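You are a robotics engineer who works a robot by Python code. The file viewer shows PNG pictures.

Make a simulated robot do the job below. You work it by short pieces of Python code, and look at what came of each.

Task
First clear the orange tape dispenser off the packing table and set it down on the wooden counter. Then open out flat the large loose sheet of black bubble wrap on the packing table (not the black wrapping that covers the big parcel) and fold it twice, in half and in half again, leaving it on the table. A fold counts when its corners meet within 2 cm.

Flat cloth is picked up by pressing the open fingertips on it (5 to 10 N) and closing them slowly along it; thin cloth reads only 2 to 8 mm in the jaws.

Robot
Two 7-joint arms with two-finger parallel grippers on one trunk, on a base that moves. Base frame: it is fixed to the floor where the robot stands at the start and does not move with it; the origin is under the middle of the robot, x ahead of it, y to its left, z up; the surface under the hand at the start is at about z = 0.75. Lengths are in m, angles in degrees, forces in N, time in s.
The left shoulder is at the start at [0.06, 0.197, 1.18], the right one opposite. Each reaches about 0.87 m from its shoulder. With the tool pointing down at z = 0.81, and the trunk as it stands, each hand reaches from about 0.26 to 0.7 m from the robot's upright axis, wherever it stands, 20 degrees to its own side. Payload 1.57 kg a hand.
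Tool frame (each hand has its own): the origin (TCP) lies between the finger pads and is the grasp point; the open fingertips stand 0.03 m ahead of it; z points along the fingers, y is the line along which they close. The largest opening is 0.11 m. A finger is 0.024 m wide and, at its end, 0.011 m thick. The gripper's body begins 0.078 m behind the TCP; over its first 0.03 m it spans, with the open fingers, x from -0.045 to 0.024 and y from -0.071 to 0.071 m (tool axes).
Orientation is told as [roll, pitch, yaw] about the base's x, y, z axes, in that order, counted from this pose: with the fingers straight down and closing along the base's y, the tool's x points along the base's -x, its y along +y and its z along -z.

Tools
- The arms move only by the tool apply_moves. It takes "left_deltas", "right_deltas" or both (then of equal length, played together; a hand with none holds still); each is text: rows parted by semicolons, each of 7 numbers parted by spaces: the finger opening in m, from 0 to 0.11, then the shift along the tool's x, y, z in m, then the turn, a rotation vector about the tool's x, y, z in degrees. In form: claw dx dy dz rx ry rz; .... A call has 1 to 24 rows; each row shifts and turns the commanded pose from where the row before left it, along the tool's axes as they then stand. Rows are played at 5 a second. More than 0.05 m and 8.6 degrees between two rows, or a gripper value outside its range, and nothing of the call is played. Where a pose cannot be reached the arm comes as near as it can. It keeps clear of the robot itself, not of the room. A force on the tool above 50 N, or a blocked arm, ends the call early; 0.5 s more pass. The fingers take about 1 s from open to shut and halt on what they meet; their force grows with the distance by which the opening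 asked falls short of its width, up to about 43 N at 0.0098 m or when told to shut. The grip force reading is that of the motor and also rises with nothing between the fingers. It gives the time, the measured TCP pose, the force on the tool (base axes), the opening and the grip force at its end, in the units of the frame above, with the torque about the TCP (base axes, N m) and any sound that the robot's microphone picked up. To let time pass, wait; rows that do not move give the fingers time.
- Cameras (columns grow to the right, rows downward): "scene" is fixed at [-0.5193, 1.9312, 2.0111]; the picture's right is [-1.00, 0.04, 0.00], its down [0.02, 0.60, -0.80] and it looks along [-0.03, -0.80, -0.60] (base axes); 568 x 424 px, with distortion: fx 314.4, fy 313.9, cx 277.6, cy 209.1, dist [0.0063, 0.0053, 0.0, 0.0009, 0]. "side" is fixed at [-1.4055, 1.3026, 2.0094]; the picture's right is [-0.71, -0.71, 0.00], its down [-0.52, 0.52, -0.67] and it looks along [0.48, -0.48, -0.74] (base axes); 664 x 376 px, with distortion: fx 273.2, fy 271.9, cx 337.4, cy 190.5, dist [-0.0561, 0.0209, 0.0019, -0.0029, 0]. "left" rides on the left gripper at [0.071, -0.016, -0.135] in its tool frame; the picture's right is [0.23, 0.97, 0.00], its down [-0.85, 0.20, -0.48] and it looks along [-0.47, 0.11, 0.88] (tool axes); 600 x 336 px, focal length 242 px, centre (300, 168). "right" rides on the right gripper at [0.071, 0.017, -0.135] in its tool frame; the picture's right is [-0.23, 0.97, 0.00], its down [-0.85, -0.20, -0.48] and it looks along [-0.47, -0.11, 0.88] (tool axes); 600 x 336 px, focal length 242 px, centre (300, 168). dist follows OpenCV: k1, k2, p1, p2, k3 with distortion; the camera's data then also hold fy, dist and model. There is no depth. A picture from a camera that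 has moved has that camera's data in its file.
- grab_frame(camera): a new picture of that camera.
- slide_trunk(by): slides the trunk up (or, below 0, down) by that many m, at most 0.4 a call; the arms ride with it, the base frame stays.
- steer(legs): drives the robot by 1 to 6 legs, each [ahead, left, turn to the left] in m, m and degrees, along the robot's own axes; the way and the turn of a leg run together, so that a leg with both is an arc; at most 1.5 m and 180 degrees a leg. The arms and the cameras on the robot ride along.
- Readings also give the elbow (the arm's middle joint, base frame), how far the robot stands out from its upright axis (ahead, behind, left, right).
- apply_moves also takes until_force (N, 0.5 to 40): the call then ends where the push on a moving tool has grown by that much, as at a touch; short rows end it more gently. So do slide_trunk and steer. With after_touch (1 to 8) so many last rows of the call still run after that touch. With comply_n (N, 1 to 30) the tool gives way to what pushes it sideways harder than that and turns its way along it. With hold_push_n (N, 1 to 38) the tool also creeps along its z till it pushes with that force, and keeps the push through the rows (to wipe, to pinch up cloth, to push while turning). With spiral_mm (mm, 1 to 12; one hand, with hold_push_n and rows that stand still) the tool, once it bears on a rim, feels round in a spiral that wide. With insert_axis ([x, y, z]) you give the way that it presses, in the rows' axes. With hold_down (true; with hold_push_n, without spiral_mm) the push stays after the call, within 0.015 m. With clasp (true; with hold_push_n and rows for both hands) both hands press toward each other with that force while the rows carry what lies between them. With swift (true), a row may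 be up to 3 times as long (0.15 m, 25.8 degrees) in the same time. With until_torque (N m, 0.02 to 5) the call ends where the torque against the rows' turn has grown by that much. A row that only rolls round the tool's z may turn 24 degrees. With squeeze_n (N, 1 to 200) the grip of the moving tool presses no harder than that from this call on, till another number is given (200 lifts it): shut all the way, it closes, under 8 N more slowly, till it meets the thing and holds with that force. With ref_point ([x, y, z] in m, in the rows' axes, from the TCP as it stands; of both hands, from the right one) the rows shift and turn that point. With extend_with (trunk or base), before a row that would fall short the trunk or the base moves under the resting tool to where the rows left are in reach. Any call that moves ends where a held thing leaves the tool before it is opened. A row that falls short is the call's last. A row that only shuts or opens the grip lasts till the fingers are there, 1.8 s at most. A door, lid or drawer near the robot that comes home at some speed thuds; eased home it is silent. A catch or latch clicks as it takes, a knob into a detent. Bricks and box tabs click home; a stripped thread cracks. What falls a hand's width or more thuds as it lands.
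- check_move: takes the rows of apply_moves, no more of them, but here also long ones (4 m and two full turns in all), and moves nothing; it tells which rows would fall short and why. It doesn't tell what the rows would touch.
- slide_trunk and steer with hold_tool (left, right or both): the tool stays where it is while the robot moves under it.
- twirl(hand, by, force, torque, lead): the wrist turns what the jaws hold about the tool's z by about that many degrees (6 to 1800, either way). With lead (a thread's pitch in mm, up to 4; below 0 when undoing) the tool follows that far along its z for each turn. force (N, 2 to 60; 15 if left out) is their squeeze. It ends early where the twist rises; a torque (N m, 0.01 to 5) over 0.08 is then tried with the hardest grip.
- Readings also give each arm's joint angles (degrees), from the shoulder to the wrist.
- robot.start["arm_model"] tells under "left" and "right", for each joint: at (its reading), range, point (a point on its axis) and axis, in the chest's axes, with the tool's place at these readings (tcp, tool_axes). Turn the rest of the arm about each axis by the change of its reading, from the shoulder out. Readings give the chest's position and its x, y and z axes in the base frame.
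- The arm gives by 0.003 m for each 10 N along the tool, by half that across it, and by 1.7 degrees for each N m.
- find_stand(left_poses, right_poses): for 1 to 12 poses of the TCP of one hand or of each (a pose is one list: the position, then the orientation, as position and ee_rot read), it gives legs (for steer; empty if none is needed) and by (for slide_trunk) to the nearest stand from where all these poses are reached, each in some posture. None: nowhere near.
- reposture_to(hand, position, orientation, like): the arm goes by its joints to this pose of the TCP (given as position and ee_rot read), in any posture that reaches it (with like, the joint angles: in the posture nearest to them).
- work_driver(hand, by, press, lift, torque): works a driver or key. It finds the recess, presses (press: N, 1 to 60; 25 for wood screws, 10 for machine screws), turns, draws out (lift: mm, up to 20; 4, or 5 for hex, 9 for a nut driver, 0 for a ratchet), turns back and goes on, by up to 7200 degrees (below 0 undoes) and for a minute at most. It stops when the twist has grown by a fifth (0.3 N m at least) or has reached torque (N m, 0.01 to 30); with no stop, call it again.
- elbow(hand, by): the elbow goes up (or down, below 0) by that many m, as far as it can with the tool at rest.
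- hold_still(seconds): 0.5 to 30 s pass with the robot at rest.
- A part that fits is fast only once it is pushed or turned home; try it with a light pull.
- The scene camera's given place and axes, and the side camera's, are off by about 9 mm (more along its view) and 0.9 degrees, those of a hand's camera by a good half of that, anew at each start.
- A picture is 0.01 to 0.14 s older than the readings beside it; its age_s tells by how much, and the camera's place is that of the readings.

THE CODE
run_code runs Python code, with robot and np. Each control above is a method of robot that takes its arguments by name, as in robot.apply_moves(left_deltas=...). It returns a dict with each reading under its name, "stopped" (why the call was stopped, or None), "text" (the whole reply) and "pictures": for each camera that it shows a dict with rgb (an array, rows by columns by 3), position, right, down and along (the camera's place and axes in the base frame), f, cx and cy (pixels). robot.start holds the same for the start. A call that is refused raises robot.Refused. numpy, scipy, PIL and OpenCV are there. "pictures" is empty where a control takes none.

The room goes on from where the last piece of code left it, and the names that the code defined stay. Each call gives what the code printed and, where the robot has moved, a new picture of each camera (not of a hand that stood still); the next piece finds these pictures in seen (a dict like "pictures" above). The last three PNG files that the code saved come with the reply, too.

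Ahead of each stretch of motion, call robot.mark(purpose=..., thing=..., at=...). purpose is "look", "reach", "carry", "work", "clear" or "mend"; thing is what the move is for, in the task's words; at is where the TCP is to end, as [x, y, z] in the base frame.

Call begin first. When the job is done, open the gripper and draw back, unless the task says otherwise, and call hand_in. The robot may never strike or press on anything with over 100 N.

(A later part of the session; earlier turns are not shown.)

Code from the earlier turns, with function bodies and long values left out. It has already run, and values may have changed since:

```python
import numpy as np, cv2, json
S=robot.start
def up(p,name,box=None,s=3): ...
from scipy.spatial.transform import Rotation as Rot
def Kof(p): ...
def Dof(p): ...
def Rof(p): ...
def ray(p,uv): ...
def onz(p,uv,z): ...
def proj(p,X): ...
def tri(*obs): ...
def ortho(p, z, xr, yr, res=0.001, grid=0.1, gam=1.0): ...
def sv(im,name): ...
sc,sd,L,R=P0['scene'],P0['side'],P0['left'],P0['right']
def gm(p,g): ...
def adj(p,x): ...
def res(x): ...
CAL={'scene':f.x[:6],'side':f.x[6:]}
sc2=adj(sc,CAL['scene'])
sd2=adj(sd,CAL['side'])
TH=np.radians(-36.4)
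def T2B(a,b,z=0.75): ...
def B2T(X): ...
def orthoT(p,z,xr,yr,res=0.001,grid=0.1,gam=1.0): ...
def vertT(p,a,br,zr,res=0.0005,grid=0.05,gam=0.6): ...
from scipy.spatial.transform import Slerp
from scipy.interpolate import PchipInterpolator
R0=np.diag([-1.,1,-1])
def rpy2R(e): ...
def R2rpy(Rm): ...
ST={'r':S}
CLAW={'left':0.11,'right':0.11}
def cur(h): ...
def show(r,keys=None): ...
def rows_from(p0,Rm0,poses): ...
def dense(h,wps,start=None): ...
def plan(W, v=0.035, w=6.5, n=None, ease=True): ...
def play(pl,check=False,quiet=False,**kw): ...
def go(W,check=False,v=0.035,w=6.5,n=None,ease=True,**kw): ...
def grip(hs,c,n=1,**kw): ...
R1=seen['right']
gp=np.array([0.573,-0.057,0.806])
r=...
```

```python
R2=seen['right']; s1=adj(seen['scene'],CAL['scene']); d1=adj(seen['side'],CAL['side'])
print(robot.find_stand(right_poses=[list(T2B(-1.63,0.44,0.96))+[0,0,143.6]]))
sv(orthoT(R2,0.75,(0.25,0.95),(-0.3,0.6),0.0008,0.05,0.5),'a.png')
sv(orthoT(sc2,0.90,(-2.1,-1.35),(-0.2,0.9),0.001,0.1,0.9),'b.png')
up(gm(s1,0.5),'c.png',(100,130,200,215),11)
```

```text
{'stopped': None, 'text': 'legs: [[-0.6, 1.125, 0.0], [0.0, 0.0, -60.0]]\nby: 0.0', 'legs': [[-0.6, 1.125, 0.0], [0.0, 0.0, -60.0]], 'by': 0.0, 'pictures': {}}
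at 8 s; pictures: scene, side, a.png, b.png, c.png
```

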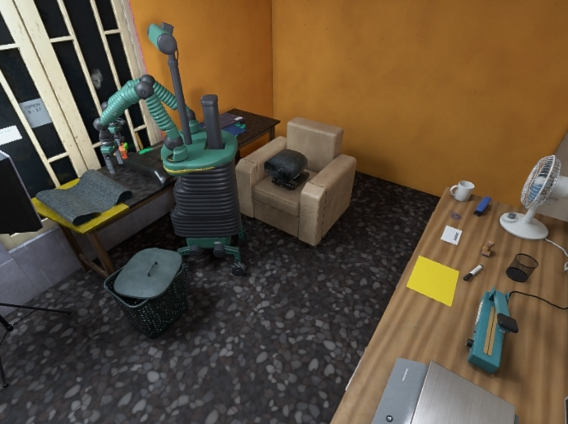

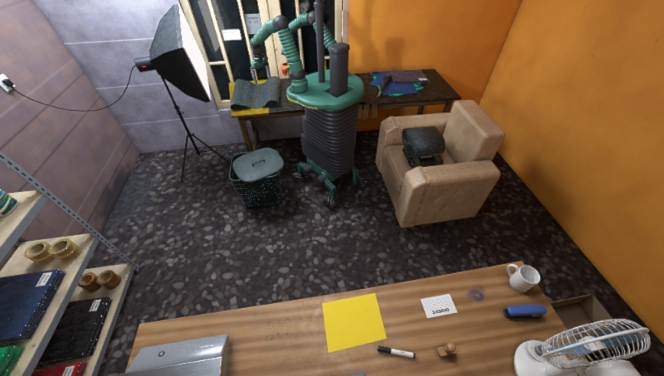

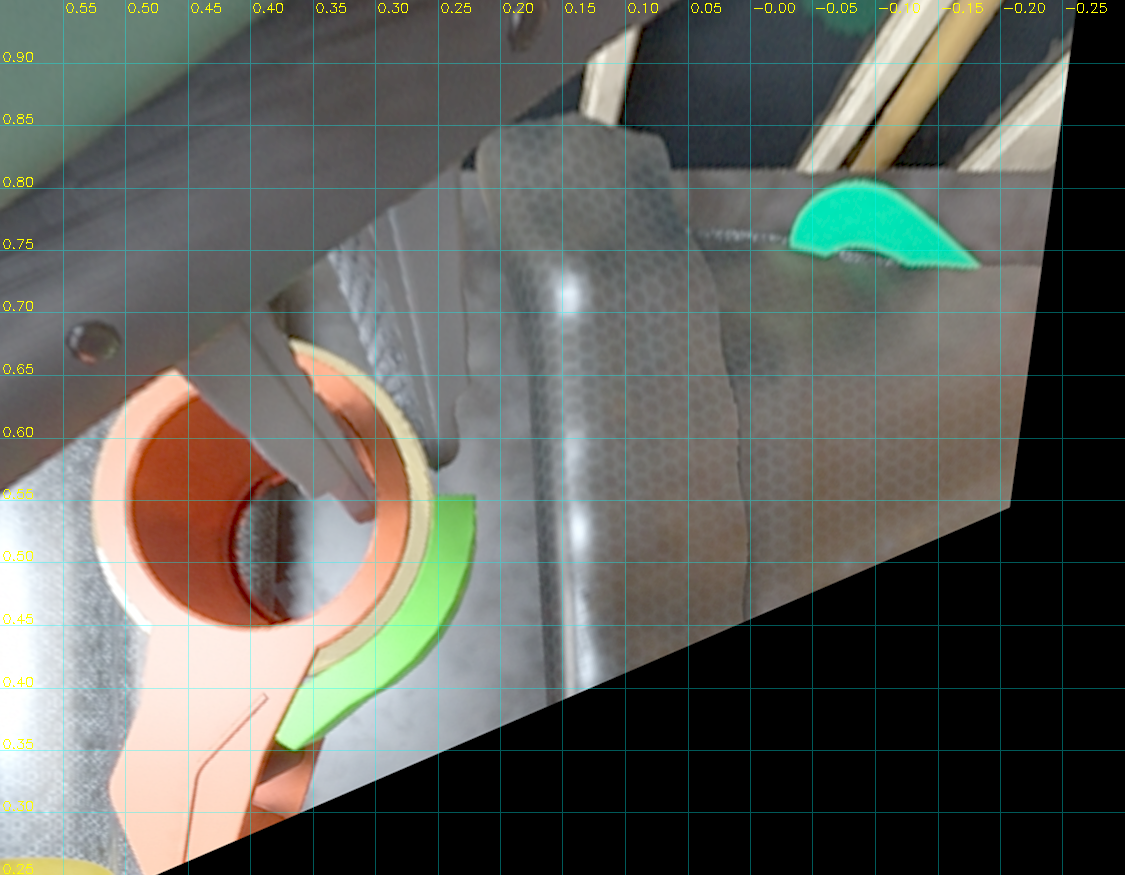

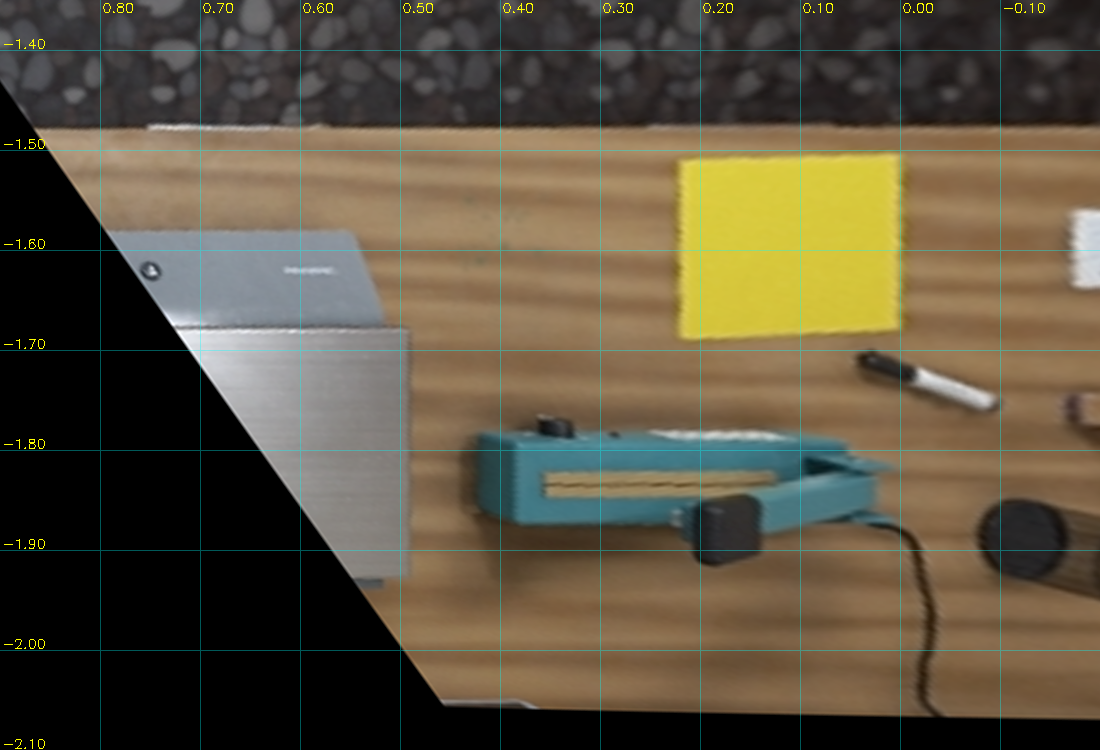

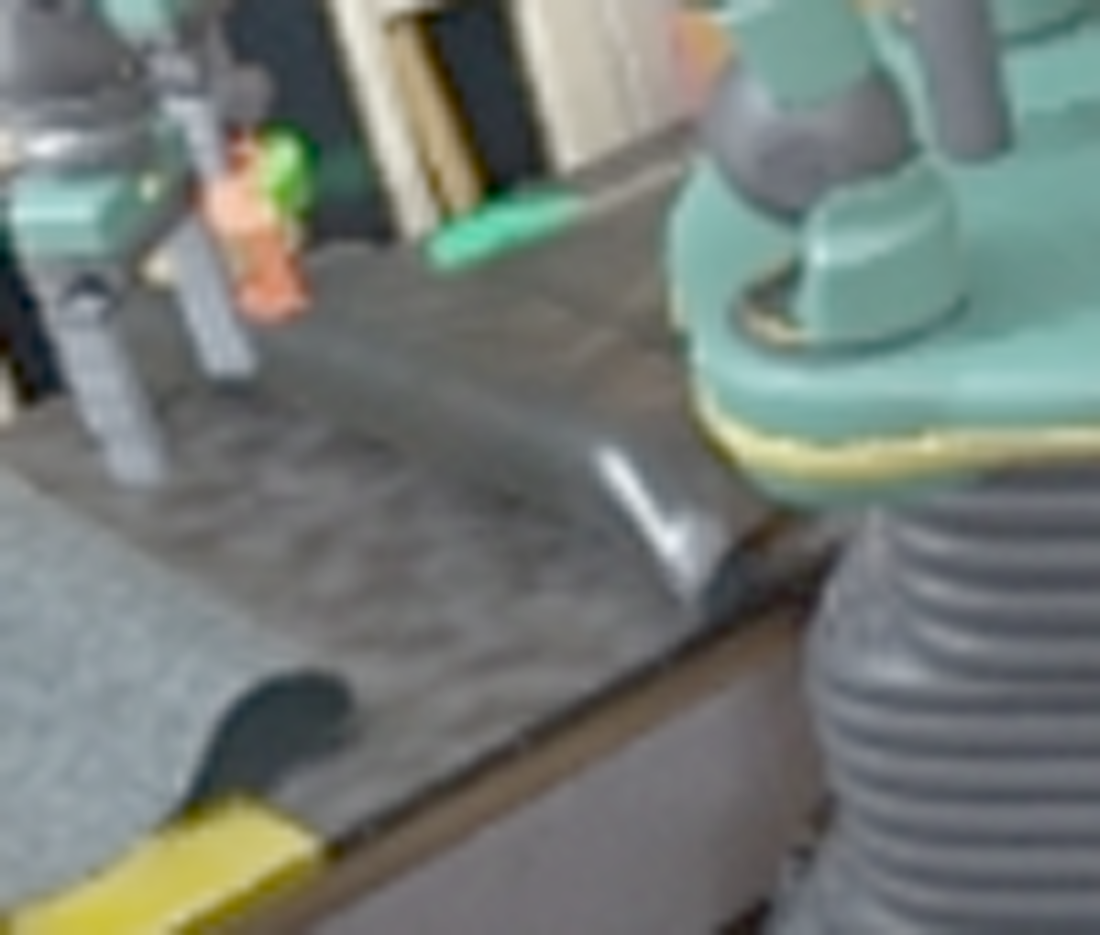

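```python
def baseT():
    x,y,hd=ST['r']['robot x, y, heading']; t=B2T([x,y,0]); return np.array([t[0],t[1],hd-np.degrees(TH)])
def leg(p0,p1):
    h=np.radians(p0[2]); w=np.radians((p1[2]-p0[2]+180)%360-180)
    d=np.array([[np.cos(h),np.sin(h)],[-np.sin(h),np.cos(h)]])@(np.array(p1[:2])-np.array(p0[:2]))
    if abs(w)>1e-4:
        V=np.array([[np.sin(w),-(1-np.cos(w))],[1-np.cos(w),np.sin(w)]])/w; d=np.linalg.solve(V,d)
    return [round(float(d[0]),4),round(float(d[1]),4),round(float(np.degrees(w)),2)]
def drive(*ps,**kw):
    p=baseT();legs=[]
    for q in ps: legs.append(leg(p,q));p=q
    print('legs',legs)
    r=robot.steer(legs=legs,**kw); ST['r']=r; show(r); print('baseT',np.round(baseT(),3)); return r
r=drive((-0.5,-0.07,66.4))
```

```text
legs [[-0.3714, 0.3507, 29.9]]
t 11.2 stopped: None base [-0.4457, 0.2469, 29.8] chest z 1.1777
  left T [-0.5856  0.4178  1.0737] rpy [-0.1, 0.1, 29.9] F [0.5, -0.2, -1.4] open 0.1102 gf 0.1 q [10.4, 9.5, -1.4, 118.3, 0.4, 52.1, -12.0]
  right T [-0.2064  0.3847  1.0385] rpy [0.1, 0.0, 30.0] F [0.4, -0.5, -1.9] open 0.0165 gf 27.3 q [-13.1, 33.2, -0.6, 89.5, 0.5, 57.2, 12.3]
baseT [-5.05e-01 -6.60e-02  6.62e+01]
at 11 s; pictures: scene, right, left, side
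```

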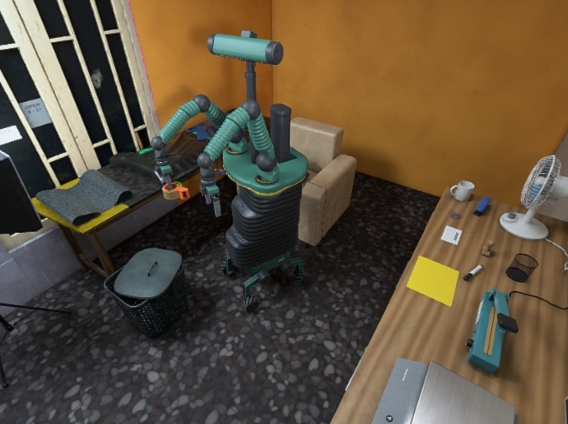

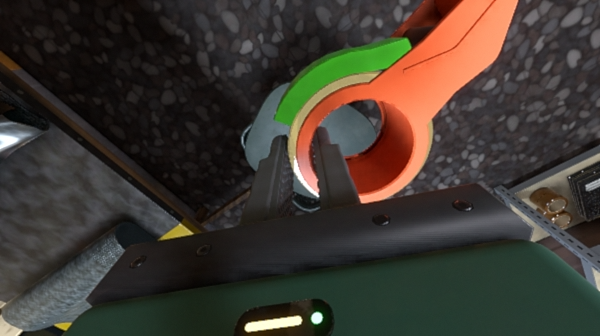

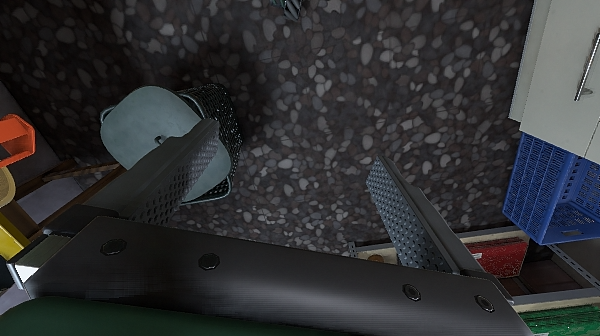

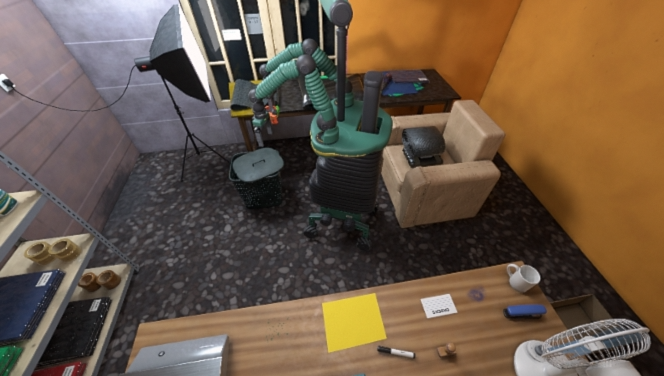

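```python
r=drive((-0.78,0.07,123),(-1.03,0.35,180))
```

```text
legs [[0.164, 0.2741, 56.8], [0.3683, -0.1322, 57.0]]
t 16.6 stopped: None base [-0.6278, 0.8866, 144.9] chest z 1.1791
  left T [-1.438   0.0654  1.0736] rpy [-0.1, 0.2, 144.8] F [-0.4, 0.4, -0.3] open 0.1102 gf 0.0 q [10.4, 9.3, -1.4, 118.5, 0.4, 52.1, -12.0]
  right T [-1.5683  0.4241  1.0393] rpy [0.1, -0.1, 144.7] F [0.4, 0.6, -2.1] open 0.0165 gf 27.0 q [-13.1, 33.0, -0.7, 89.7, 0.5, 57.1, 12.4]
baseT [ -1.031   0.341 181.3  ]
at 17 s; pictures: scene, right, left, side
```

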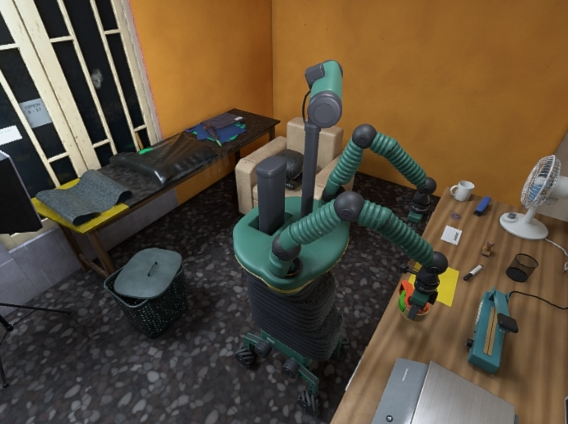

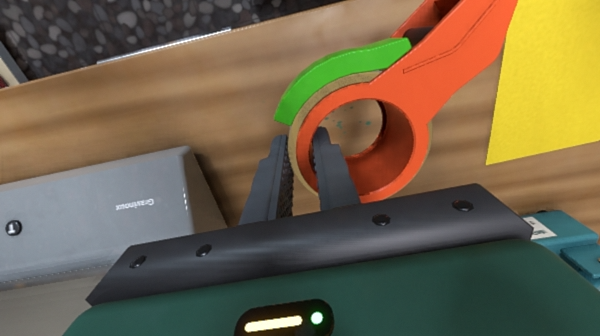

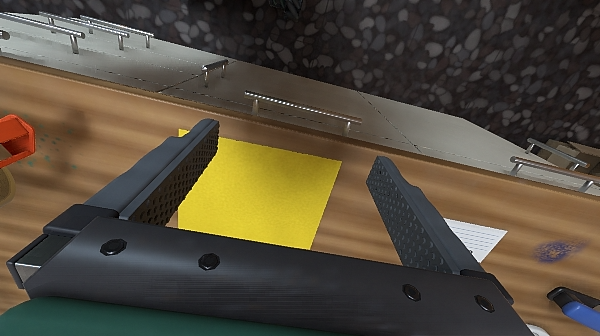

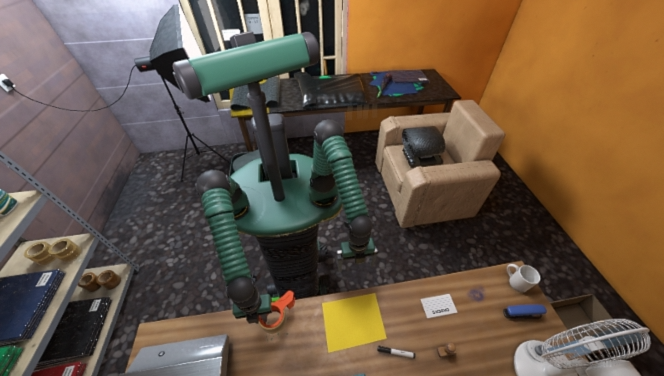

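```python
R3,L3=seen['right'],seen['left']; s3=adj(seen['scene'],CAL['scene']); d3=adj(seen['side'],CAL['side'])
print(B2T(tri((L3,(342,161)),(sc2,(1048/2.5,640/2.5)),(sd2,(826/2.2,646/2.2)))[0]))
print(B2T(tri((R3,(486,165)),(sc2,(1129/2.5,765/2.5)),(sd2,(723/2.2,774/2.2)))[0]))
sv(orthoT(R3,0.90,(-1.9,-1.35),(0.0,0.8),0.001,0.1,0.9),'a.png')
up(gm(s3,0.55),'b.png',(20,95,290,245),5)
sv(orthoT(s3,0.75,(0.1,0.95),(-0.6,0.9),0.0012,0.1,0.55),'c.png')
```

```text
[-1.50582696 -0.01147405  0.8885997 ]
[-1.68865747  0.21015079  0.90025825]
at 17 s; pictures: a.png, b.png, c.png
```

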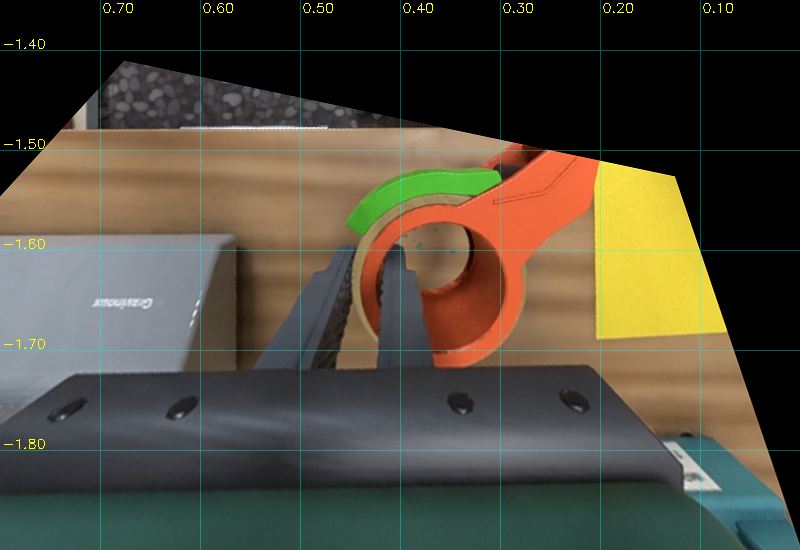

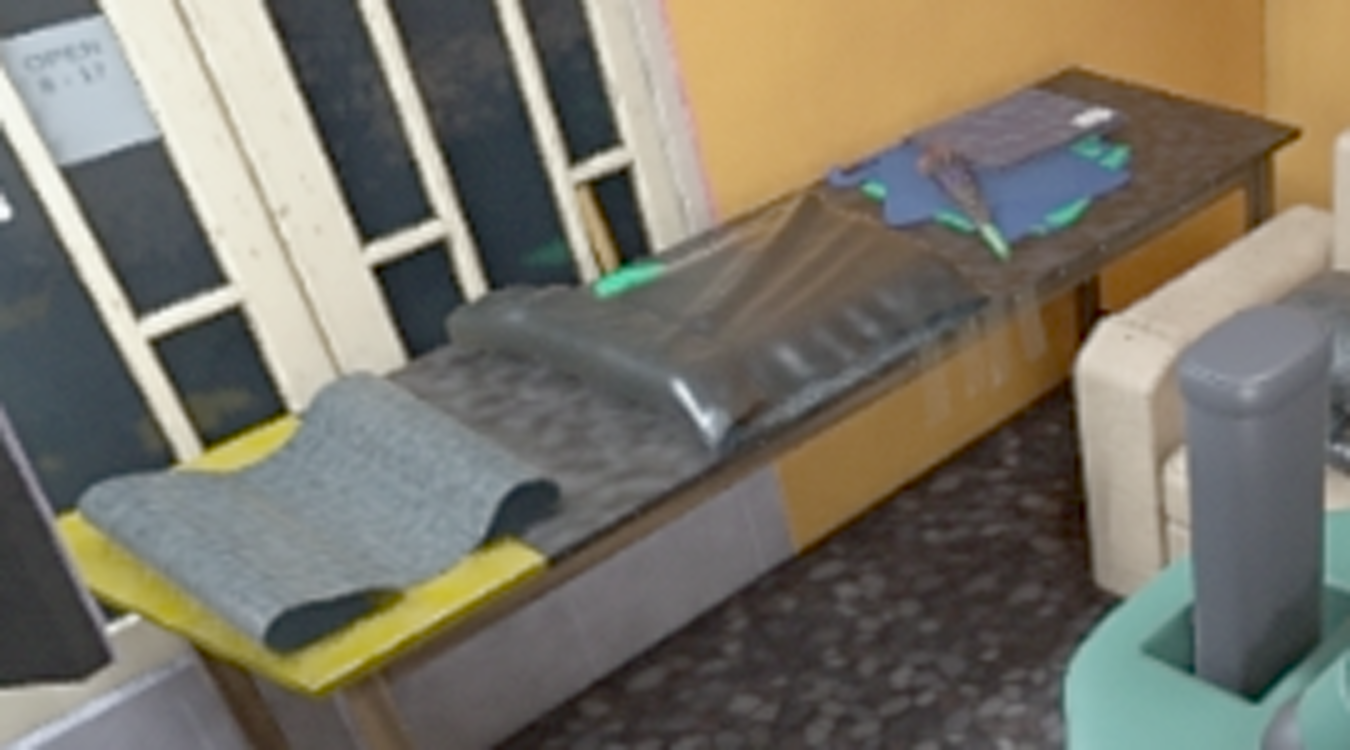

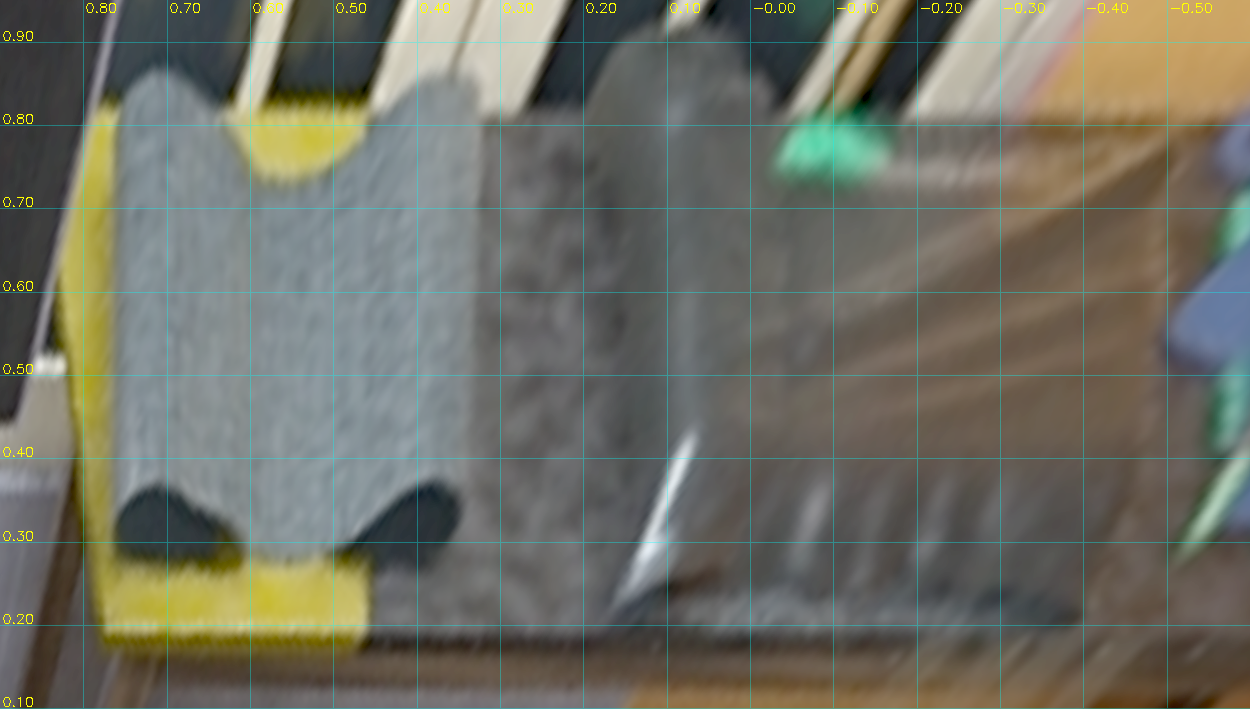

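```python
Rr=cur('right')[1]
robot.mark(purpose='carry',thing='orange tape dispenser',at=T2B(-1.625,0.42,0.957).tolist())
r=go({'right':[(T2B(-1.625,0.42,0.975),Rr)]},v=0.025)
r=go({'right':[(T2B(-1.625,0.42,0.945),Rr)]},n=8,ease=False,until_force=4)
if r['stopped']:
    p=cur('right')[0]
    robot.mark(purpose='clear',thing='orange tape dispenser',at=T2B(-1.57,0.42,1.06).tolist())
    r=grip(['right'],0.045)
    r=go({'right':[(p+[0,0,0.065],None,0.045),(T2B(-1.57,0.42,1.07),None,0.06)]},v=0.03)
```

```text
t 18.3 stopped: None base [-0.6274, 0.8863, 144.8] chest z 1.1794
  left T [-1.4374  0.0654  1.0737] rpy [-0.1, 0.1, 144.7] F [0.2, 0.4, 0.4] open 0.1102 gf 0.1 q [10.3, 9.4, -1.4, 118.4, 0.3, 52.1, -12.0]
  right T [-1.6234  0.4196  0.9743] rpy [0.1, -0.1, 144.6] F [-0.1, 0.3, -2.0] open 0.0165 gf 27.6 q [-12.0, 48.5, -0.6, 74.7, 0.7, 56.6, 11.3]
   right joints allow a turn about the tool's z of: [140.0, -210.0]
t 20.1 stopped: stopped in row 7 (right hand): the force on the tool changed by as much as was asked; the commanded pose now lies on the row's line, as far along as the tool got base [-0.6273, 0.8862, 144.8] chest z 1.1794
  left T [-1.4374  0.0654  1.0736] rpy [-0.1, 0.1, 144.7] F [-0.1, 0.2, 0.2] open 0.1102 gf 0.0 q [10.3, 9.5, -1.4, 118.4, 0.3, 52.2, -12.0]
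  right T [-1.6245  0.4199  0.9581] rpy [0.1, -0.1, 144.6] F [0.7, -1.0, -0.5] open 0.0165 gf 27.2 q [-11.9, 50.4, -0.6, 74.5, 0.7, 54.9, 11.2]
   right joints allow a turn about the tool's z of: [140.0, -210.0] | stopped in row 7 (right hand): the force on the tool changed by as much as was asked; the commanded pose now lies on the row's line, as far along as the tool got
t 20.9 stopped: None base [-0.6274, 0.8863, 144.8] chest z 1.1794
  left T [-1.4372  0.065   1.0728] rpy [-0.1, 0.1, 144.7] F [0.0, 0.5, -0.3] open 0.1102 gf 0.0 q [10.3, 9.4, -1.4, 118.4, 0.3, 52.1, -12.0]
  right T [-1.6248  0.4198  0.9572] rpy [0.1, -0.1, 144.6] F [-0.5, 0.5, -0.4] open 0.0445 gf 0.1 q [-12.0, 50.6, -0.6, 74.2, 0.7, 55.1, 11.3]
   left_mean force: [-0.13, -0.12, -0.02] | right_mean force: [0.28, 0.08, 0.08] | right joints allow a turn about the tool's z of: [140.0, -210.0]
t 23.1 stopped: None base [-0.6274, 0.8862, 144.8] chest z 1.179
  left T [-1.4371  0.065   1.0728] rpy [-0.1, 0.1, 144.7] F [0.3, 0.1, -0.4] open 0.1102 gf 0.0 q [10.3, 9.5, -1.4, 118.3, 0.3, 52.2, -12.0]
  right T [-1.5709  0.4193  1.069 ] rpy [0.2, 0.2, 144.6] F [0.4, 0.1, 0.0] open 0.0599 gf 0.1 q [-13.3, 31.7, -0.5, 85.7, 0.5, 62.5, 12.7]
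   right joints allow a turn about the tool's z of: [120.0, -220.0]
at 23 s; pictures: scene, right, side
```

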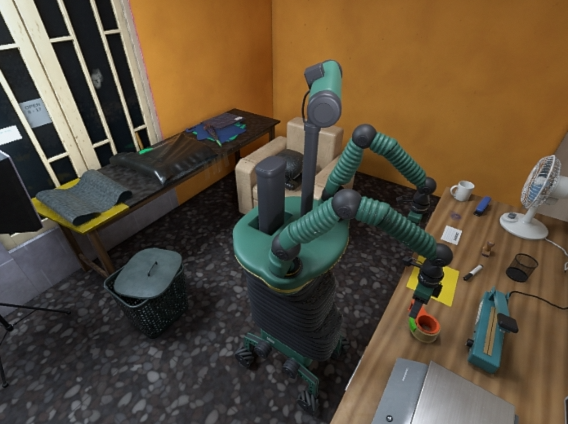

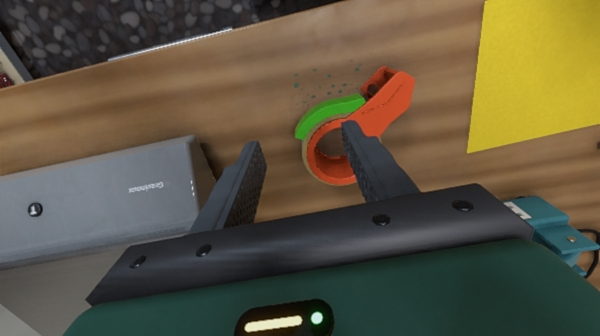

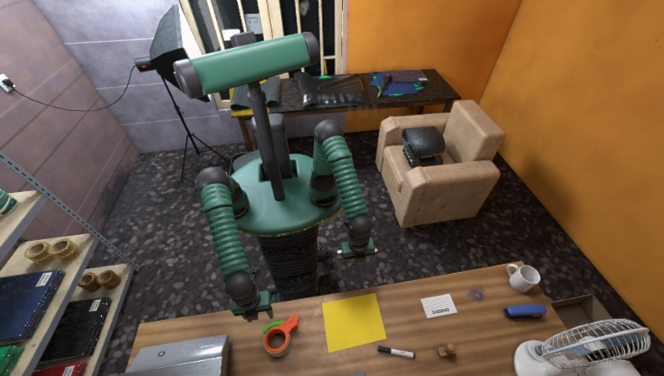

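```python
import time
def planeimg(p,o,eu,ev,ur,vr,res=0.001,grid=0.1,gam=0.6):
    us=np.arange(ur[0],ur[1],res); vs=np.arange(vr[1],vr[0],-res)
    VV,UU=np.meshgrid(vs,us,indexing='ij')
    X=np.array(o)+np.outer(UU.ravel(),eu)+np.outer(VV.ravel(),ev)
    uv=(proj(p,X)-0.5).astype(np.float32)
    im=cv2.remap(np.ascontiguousarray(p['rgb']),uv[:,0].reshape(UU.shape),uv[:,1].reshape(UU.shape),cv2.INTER_CUBIC)
    im=(255*(im/255.)**gam).astype(np.uint8); ov=im.copy()
    for z in np.arange(np.ceil(vr[0]/grid)*grid,vr[1],grid):
        r=int(round((vr[1]-z)/res)); cv2.line(ov,(0,r),(im.shape[1],r),(0,255,255),1); cv2.putText(im,'%.2f'%z,(2,r-2),0,0.45,(255,0,0),1)
    for y in np.arange(np.ceil(ur[0]/grid)*grid,ur[1],grid):
        c=int(round((y-ur[0])/res)); cv2.line(ov,(c,0),(c,im.shape[0]),(0,255,255),1); cv2.putText(im,'%.1f'%y,(c+2,12),0,0.45,(255,0,0),1)
    return cv2.addWeighted(ov,0.3,im,0.7,0)
sv(np.hstack([planeimg(sc2,[0,y,0],[-1,0,0],[0,0,1],(-0.45,0.45),(-0.05,1.3),0.0015) for y in (0.1,0.22)]),'a.png')
up(gm(sd,0.7),'b.png',(120,0,260,130),8)
up(gm(sc,0.6),'c.png',(0,120,80,260),7)
```

```text
at 23 s; pictures: a.png, b.png, c.png
```

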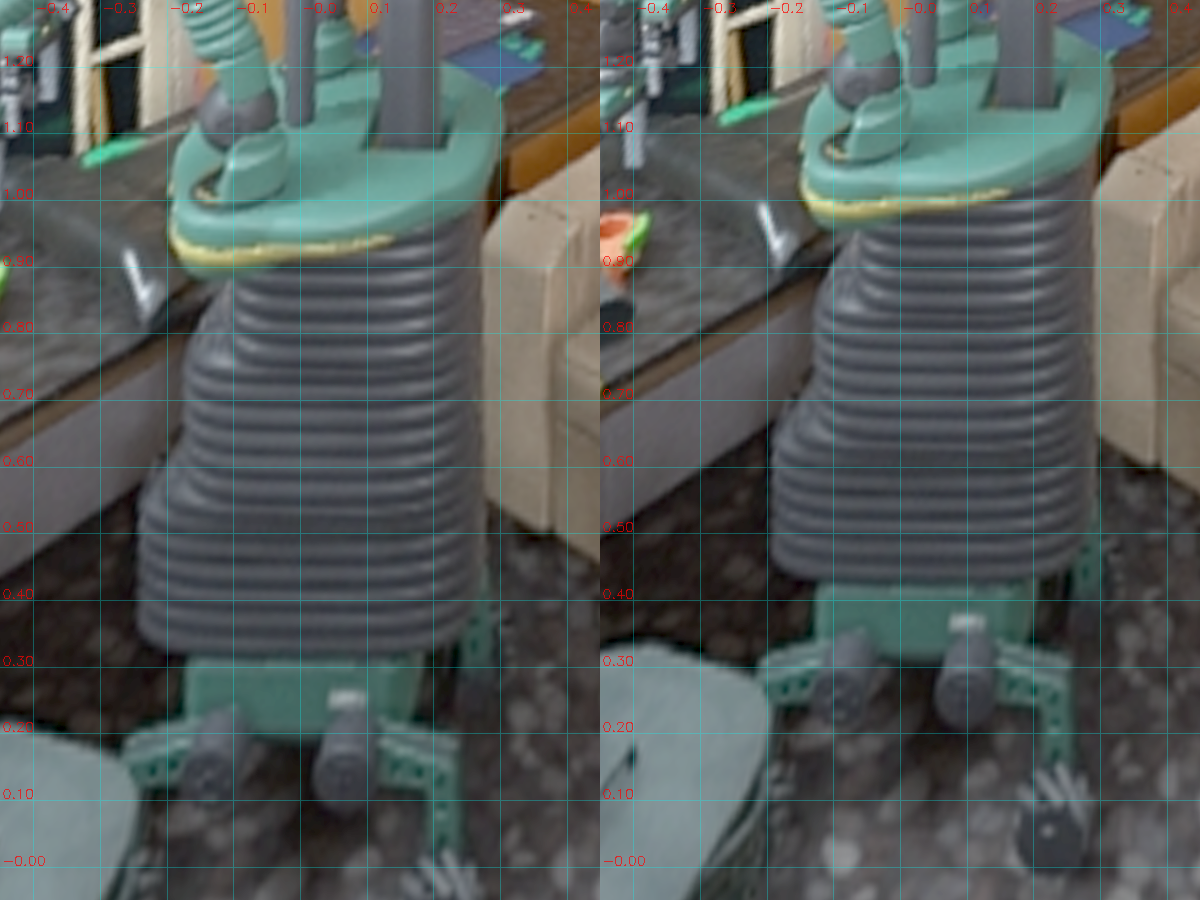

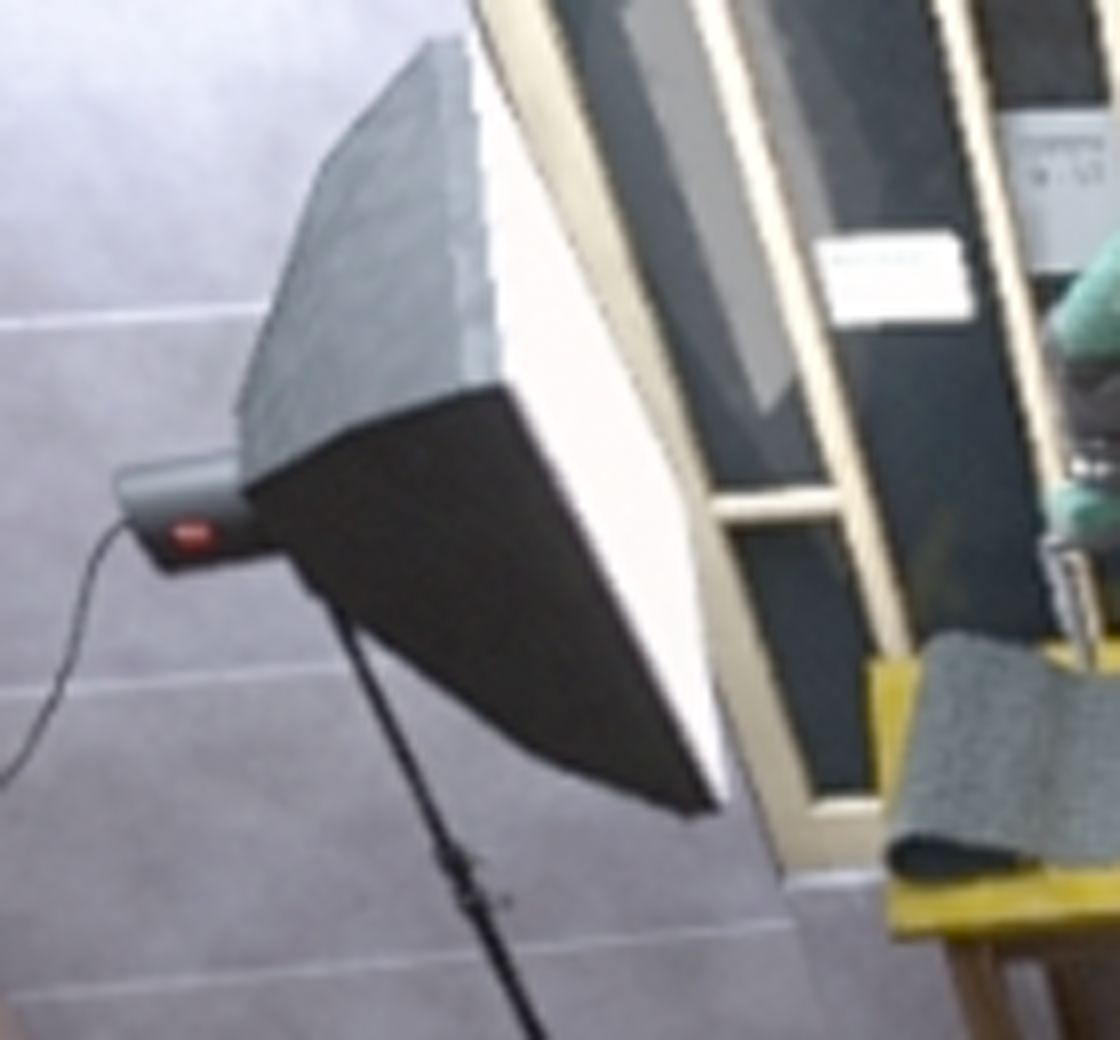

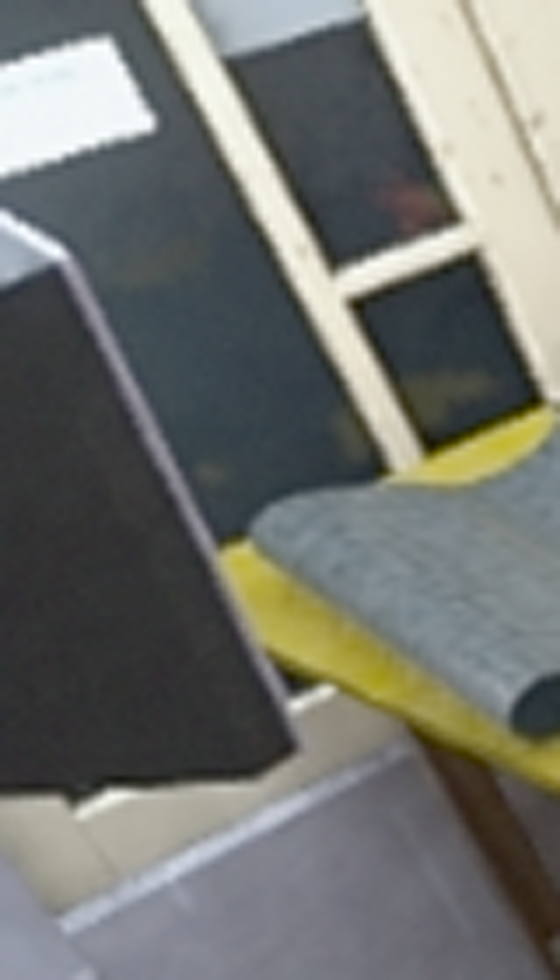

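```python
tn=B2T(tri((sd2,(120+503/8,385/8)),(sc2,(67/7,120+258/7)))[0]); bn=B2T(tri((sd2,(120+722/8,808/8)),(sc2,(298/7,120+745/7)))[0])
print('softbox top near',tn,'bottom near',bn,'bottom far',B2T(onz(sd2,(120+690/8,510/8),bn[2])),'top far',B2T(onz(sd2,(120+470/8,25/8),tn[2])))
AM=S['arm_model']
def rodr(k,t):
    K=np.array([[0,-k[2],k[1]],[k[2],0,-k[0]],[-k[1],k[0],0]]); return np.eye(3)+np.sin(t)*K+(1-np.cos(t))*K@K
AMx={h:(np.array(AM[h]['at']),np.array(AM[h]['point']),np.array([np.array(a)/np.linalg.norm(a) for a in AM[h]['axis']]),np.array(AM[h]['tcp']),np.array(AM[h]['tool_axes']).T,np.array(AM[h]['range'])) for h in AM}
def fk(h,q):
    at,pt,ax,tcp,TA,rg=AMx[h]; Rm=np.eye(3);t=np.zeros(3);P=[];Ax=[]
    for i in range(7):
        P.append(Rm@pt[i]+t);Ax.append(Rm@ax[i])
        Ri=rodr(ax[i],np.radians(q[i]-at[i])); t=t+Rm@(pt[i]-Ri@pt[i]); Rm=Rm@Ri
    return Rm@tcp+t,Rm@TA,np.array(P),np.array(Ax)
def ik(h,p,Q,q0,it=60):
    rg=AMx[h][5]; q=np.array(q0,float)
    for k in range(it):
        x,Rm,P,Ax=fk(h,q); e=np.r_[p-x,0.3*Rot.from_matrix(Q@Rm.T).as_rotvec()]
        if np.linalg.norm(e)<2e-4: break
        J=np.vstack([np.cross(Ax,x-P).T,0.3*Ax.T]); w=np.ones(7)
        for _ in range(3):
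            Jw=J*w; dq=w*(Jw.T@np.linalg.solve(Jw@Jw.T+4e-4*np.eye(6),e))
            bad=((q+np.degrees(dq)>rg[:,1]-2)&(dq>0)&(q>rg[:,1]-3))|((q+np.degrees(dq)<rg[:,0]+2)&(dq<0)&(q<rg[:,0]+3))
            if not bad.any(): break
            w[bad]=0
        dq*=min(1,0.2/max(np.abs(dq).max(),1e-9)); q=np.clip(q+np.degrees(dq),rg[:,0]+2,rg[:,1]-2)
    return q,np.linalg.norm(e)
def Rz(d): return Rot.from_euler('z',d,degrees=True).as_matrix()
RT=Rz(np.degrees(TH))   # table axes -> base
def toolT(az,pitch,roll):
    # az: where the fingers point (table axes, 0 = into the table), pitch: below level, roll 0: camera underneath/toward robot, closing level
    return Rz(az)@Rot.from_euler('y',pitch-90,degrees=True).as_matrix()@R0@Rz(roll)
def tochest(stand,zc,p,Q):
    Rr=Rz(stand[2]); return Rr.T@(np.array(p)-[stand[0],stand[1],zc]),Rr.T@Q
r=ST['r']
for h in('left','right'):
    x,Rm,P,Ax=fk(h,r[h+'_joint angles']); print(np.array(r['chest position'])+x@np.array(r['chest axes']),r[h+'_position'])
print(np.round(toolT(0,0,90),2),np.round(toolT(0,90,0),2))
# heavy elastica, frictionless half fold
from scipy.optimize import minimize
def fold2d(Ltot,Lg,N=40):
    ds=Ltot/N; s=(np.arange(N)+.5)*ds
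    th0=np.pi*1.1*np.clip((s-Ltot*0.35)/(Ltot*0.3),0,1)
    def E(th):
        z=np.cumsum(np.sin(th))*ds
        return (0.5*Lg**3*np.sum(np.diff(th)**2)/ds+ds*np.sum(z-0.5*np.sin(th)*ds))*1e3
    cons=[{'type':'ineq','fun':lambda th:np.cumsum(np.sin(th))},{'type':'eq','fun':lambda th:np.sum(np.cos(th))}]
    o=minimize(E,th0,constraints=cons,method='SLSQP',options={'maxiter':500}); th=o.x
    x=np.cumsum(np.cos(th))*ds;z=np.cumsum(np.sin(th))*ds
    return x.max(),z.max(),z[-1],np.degrees(th[-1])
for Lt in(0.69,0.46,0.40,0.36,0.33,0.3): print(Lt,np.round(fold2d(Lt,0.058),3))
```

```text
softbox top near [0.09643814 0.91043407 1.34613096] bottom near [0.25581312 0.91457693 0.87074035] bottom far [1.02550659 1.07079782 0.87074035] top far [1.30749975 1.21032427 1.34613096]
[-1.11451674  0.90568336  1.07584771] [-1.1181, 0.9051, 1.0728]
[-1.01248882  1.26952038  1.071817  ] [-1.0156, 1.2697, 1.069]
[[-0.  0.  1.]
 [ 1.  0.  0.]
 [-0.  1. -0.]] [[-1.  0.  0.]
 [ 0.  1.  0.]
 [ 0.  0. -1.]]
0.69 [3.25e-01 5.20e-02 0.00e+00 1.80e+02]
0.46 [2.1e-01 5.2e-02 0.0e+00 1.8e+02]
0.4 [1.80000e-01 5.30000e-02 0.00000e+00 1.86368e+02]
0.36 [ 1.59000e-01  5.50000e-02 -0.00000e+00  2.00058e+02]
0.33 [1.43000e-01 5.50000e-02 0.00000e+00 2.08776e+02]
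0.3 [1.27000e-01 5.50000e-02 0.00000e+00 2.16826e+02]
at 23 s; pictures: none, as the robot has not moved
```

```python
sv(orthoT(L,0.465,(-0.3,0.2),(0.2,0.9),0.001,0.05,0.7),'a.png')
sv(np.hstack([orthoT(p,0.465,(-0.4,0.2),(0.25,0.95),0.001,0.05,0.7) for p in (s3,sd2)]),'b.png')
Ry=lambda d:Rot.from_euler('y',d,degrees=True).as_matrix()
Rx=lambda d:Rot.from_euler('x',d,degrees=True).as_matrix()
def clampT(h,pitch,az=0): return Ry(pitch)@toolT(az,0,90 if h=='right' else -90)
def bodygap(h,q):
    x,Rm,P,Ax=fk(h,q)
    pts=[(P[3]+(P[5]-P[3])*t,0.05) for t in np.linspace(0.2,1,5)]+[(P[5]+(x-P[5])*t,0.06) for t in(0.3,0.55)]+[(x+Rm@[0.075,0,-0.135],0.03),(x,0.03)]
    def box(p,lo,hi): return np.linalg.norm(np.maximum(0,np.maximum(np.array(lo)-p,p-np.array(hi))))
    return min(min(box(p,[-0.3,-0.27,-0.22],[0.15,0.27,-0.1]),box(p,[-0.3,-0.17,-1],[0.16,0.17,-0.2]))-rr for p,rr in pts)
def evalpath(h,stand,zc,keys,q0,steps=4,verbose=False):
    q=np.array(q0,float);worst=0;gap=1;qs=[]
    for i,(p,Q) in enumerate(keys):
        if i==0: seq=[(np.array(p),Q)]
        else:
            sl=Slerp([0,1],Rot.from_matrix([keys[i-1][1],Q])); seq=[(np.array(keys[i-1][0])*(1-t)+np.array(p)*t,sl(t).as_matrix()) for t in np.linspace(0,1,steps+1)[1:]]
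        for pp,QQ in seq:
            q,e=ik(h,*tochest(stand,zc,pp,QQ),q,30); worst=max(worst,e); g=bodygap(h,q); gap=min(gap,g)
        qs.append(q)
        if verbose: print(h,np.round(p,2),np.round(q).astype(int),'err %.3f gap %.3f'%(e,g))
    return worst,gap,qs
def keys1(h,az):
    b0,b1,b2={'left':(0.735,0.675,0.82),'right':(0.425,0.365,0.23)}[h]
    return [([0.35,b0,1.0],clampT(h,45,az)),([0.21,b0,0.84],clampT(h,25,az)),([0.275,b0,0.81],clampT(h,25,az)),([0.40,b1,1.08],clampT(h,25,az)),([0.55,b1,1.17],clampT(h,15,az)),([0.38,b1,1.0],clampT(h,35,az)),([0.16,b1,0.77],clampT(h,40,az)),([0.16,b2,0.76],clampT(h,40,az)),([0.18,b2,1.2],clampT(h,40,az)),([0.42,b2,1.0],clampT(h,35,az)),([0.22,b2,0.78],clampT(h,55,az))]
t0=time.time()
for stand in [(-0.1,0.17,0),(-0.15,0.18,0),(-0.2,0.18,0),(-0.15,0.16,15),(-0.2,0.16,15),(-0.1,0.12,25)]:
  for zc in(1.18,1.08):
    o=[]
    for h in('left','right'):
        for az in(0,20):
            w,g,_=evalpath(h,stand,zc,keys1(h,az),S[h+'_joint angles'],2); o.append('%s%d e%.3f g%.3f'%(h[0],az,w,g))
    print(stand,zc,o)
print(time.time()-t0)
```

```text
(-0.1, 0.17, 0) 1.18 ['l0 e0.000 g0.160', 'l20 e0.000 g0.107', 'r0 e0.134 g-0.050', 'r20 e0.056 g-0.060']
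(-0.1, 0.17, 0) 1.08 ['l0 e0.000 g0.130', 'l20 e0.000 g0.095', 'r0 e0.034 g-0.060', 'r20 e0.062 g-0.060']
(-0.15, 0.18, 0) 1.18 ['l0 e0.000 g0.161', 'l20 e0.000 g0.092', 'r0 e0.000 g-0.050', 'r20 e0.052 g-0.050']
(-0.15, 0.18, 0) 1.08 ['l0 e0.000 g0.130', 'l20 e0.000 g0.092', 'r0 e0.001 g-0.050', 'r20 e0.056 g-0.050']
(-0.2, 0.18, 0) 1.18 ['l0 e0.000 g0.174', 'l20 e0.000 g0.102', 'r0 e0.000 g-0.050', 'r20 e0.033 g-0.025']
(-0.2, 0.18, 0) 1.08 ['l0 e0.000 g0.154', 'l20 e0.000 g0.096', 'r0 e0.021 g-0.050', 'r20 e0.029 g-0.043']
(-0.15, 0.16, 15) 1.18 ['l0 e0.000 g0.165', 'l20 e0.000 g0.093', 'r0 e0.090 g-0.050', 'r20 e0.065 g-0.050']
(-0.15, 0.16, 15) 1.08 ['l0 e0.000 g0.161', 'l20 e0.000 g0.094', 'r0 e0.060 g-0.050', 'r20 e0.071 g-0.050']
(-0.2, 0.16, 15) 1.18 ['l0 e0.000 g0.158', 'l20 e0.000 g0.112', 'r0 e0.000 g-0.050', 'r20 e0.053 g-0.035']
(-0.2, 0.16, 15) 1.08 ['l0 e0.000 g0.168', 'l20 e0.000 g0.112', 'r0 e0.017 g-0.050', 'r20 e0.057 g-0.037']
(-0.1, 0.12, 25) 1.18 ['l0 e0.000 g0.174', 'l20 e0.000 g0.113', 'r0 e0.097 g-0.050', 'r20 e0.047 g-0.060']
(-0.1, 0.12, 25) 1.08 ['l0 e0.000 g0.178', 'l20 e0.000 g0.113', 'r0 e0.098 g-0.050', 'r20 e0.057 g-0.060']
7.494751930236816
at 23 s; pictures: a.png, b.png
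```

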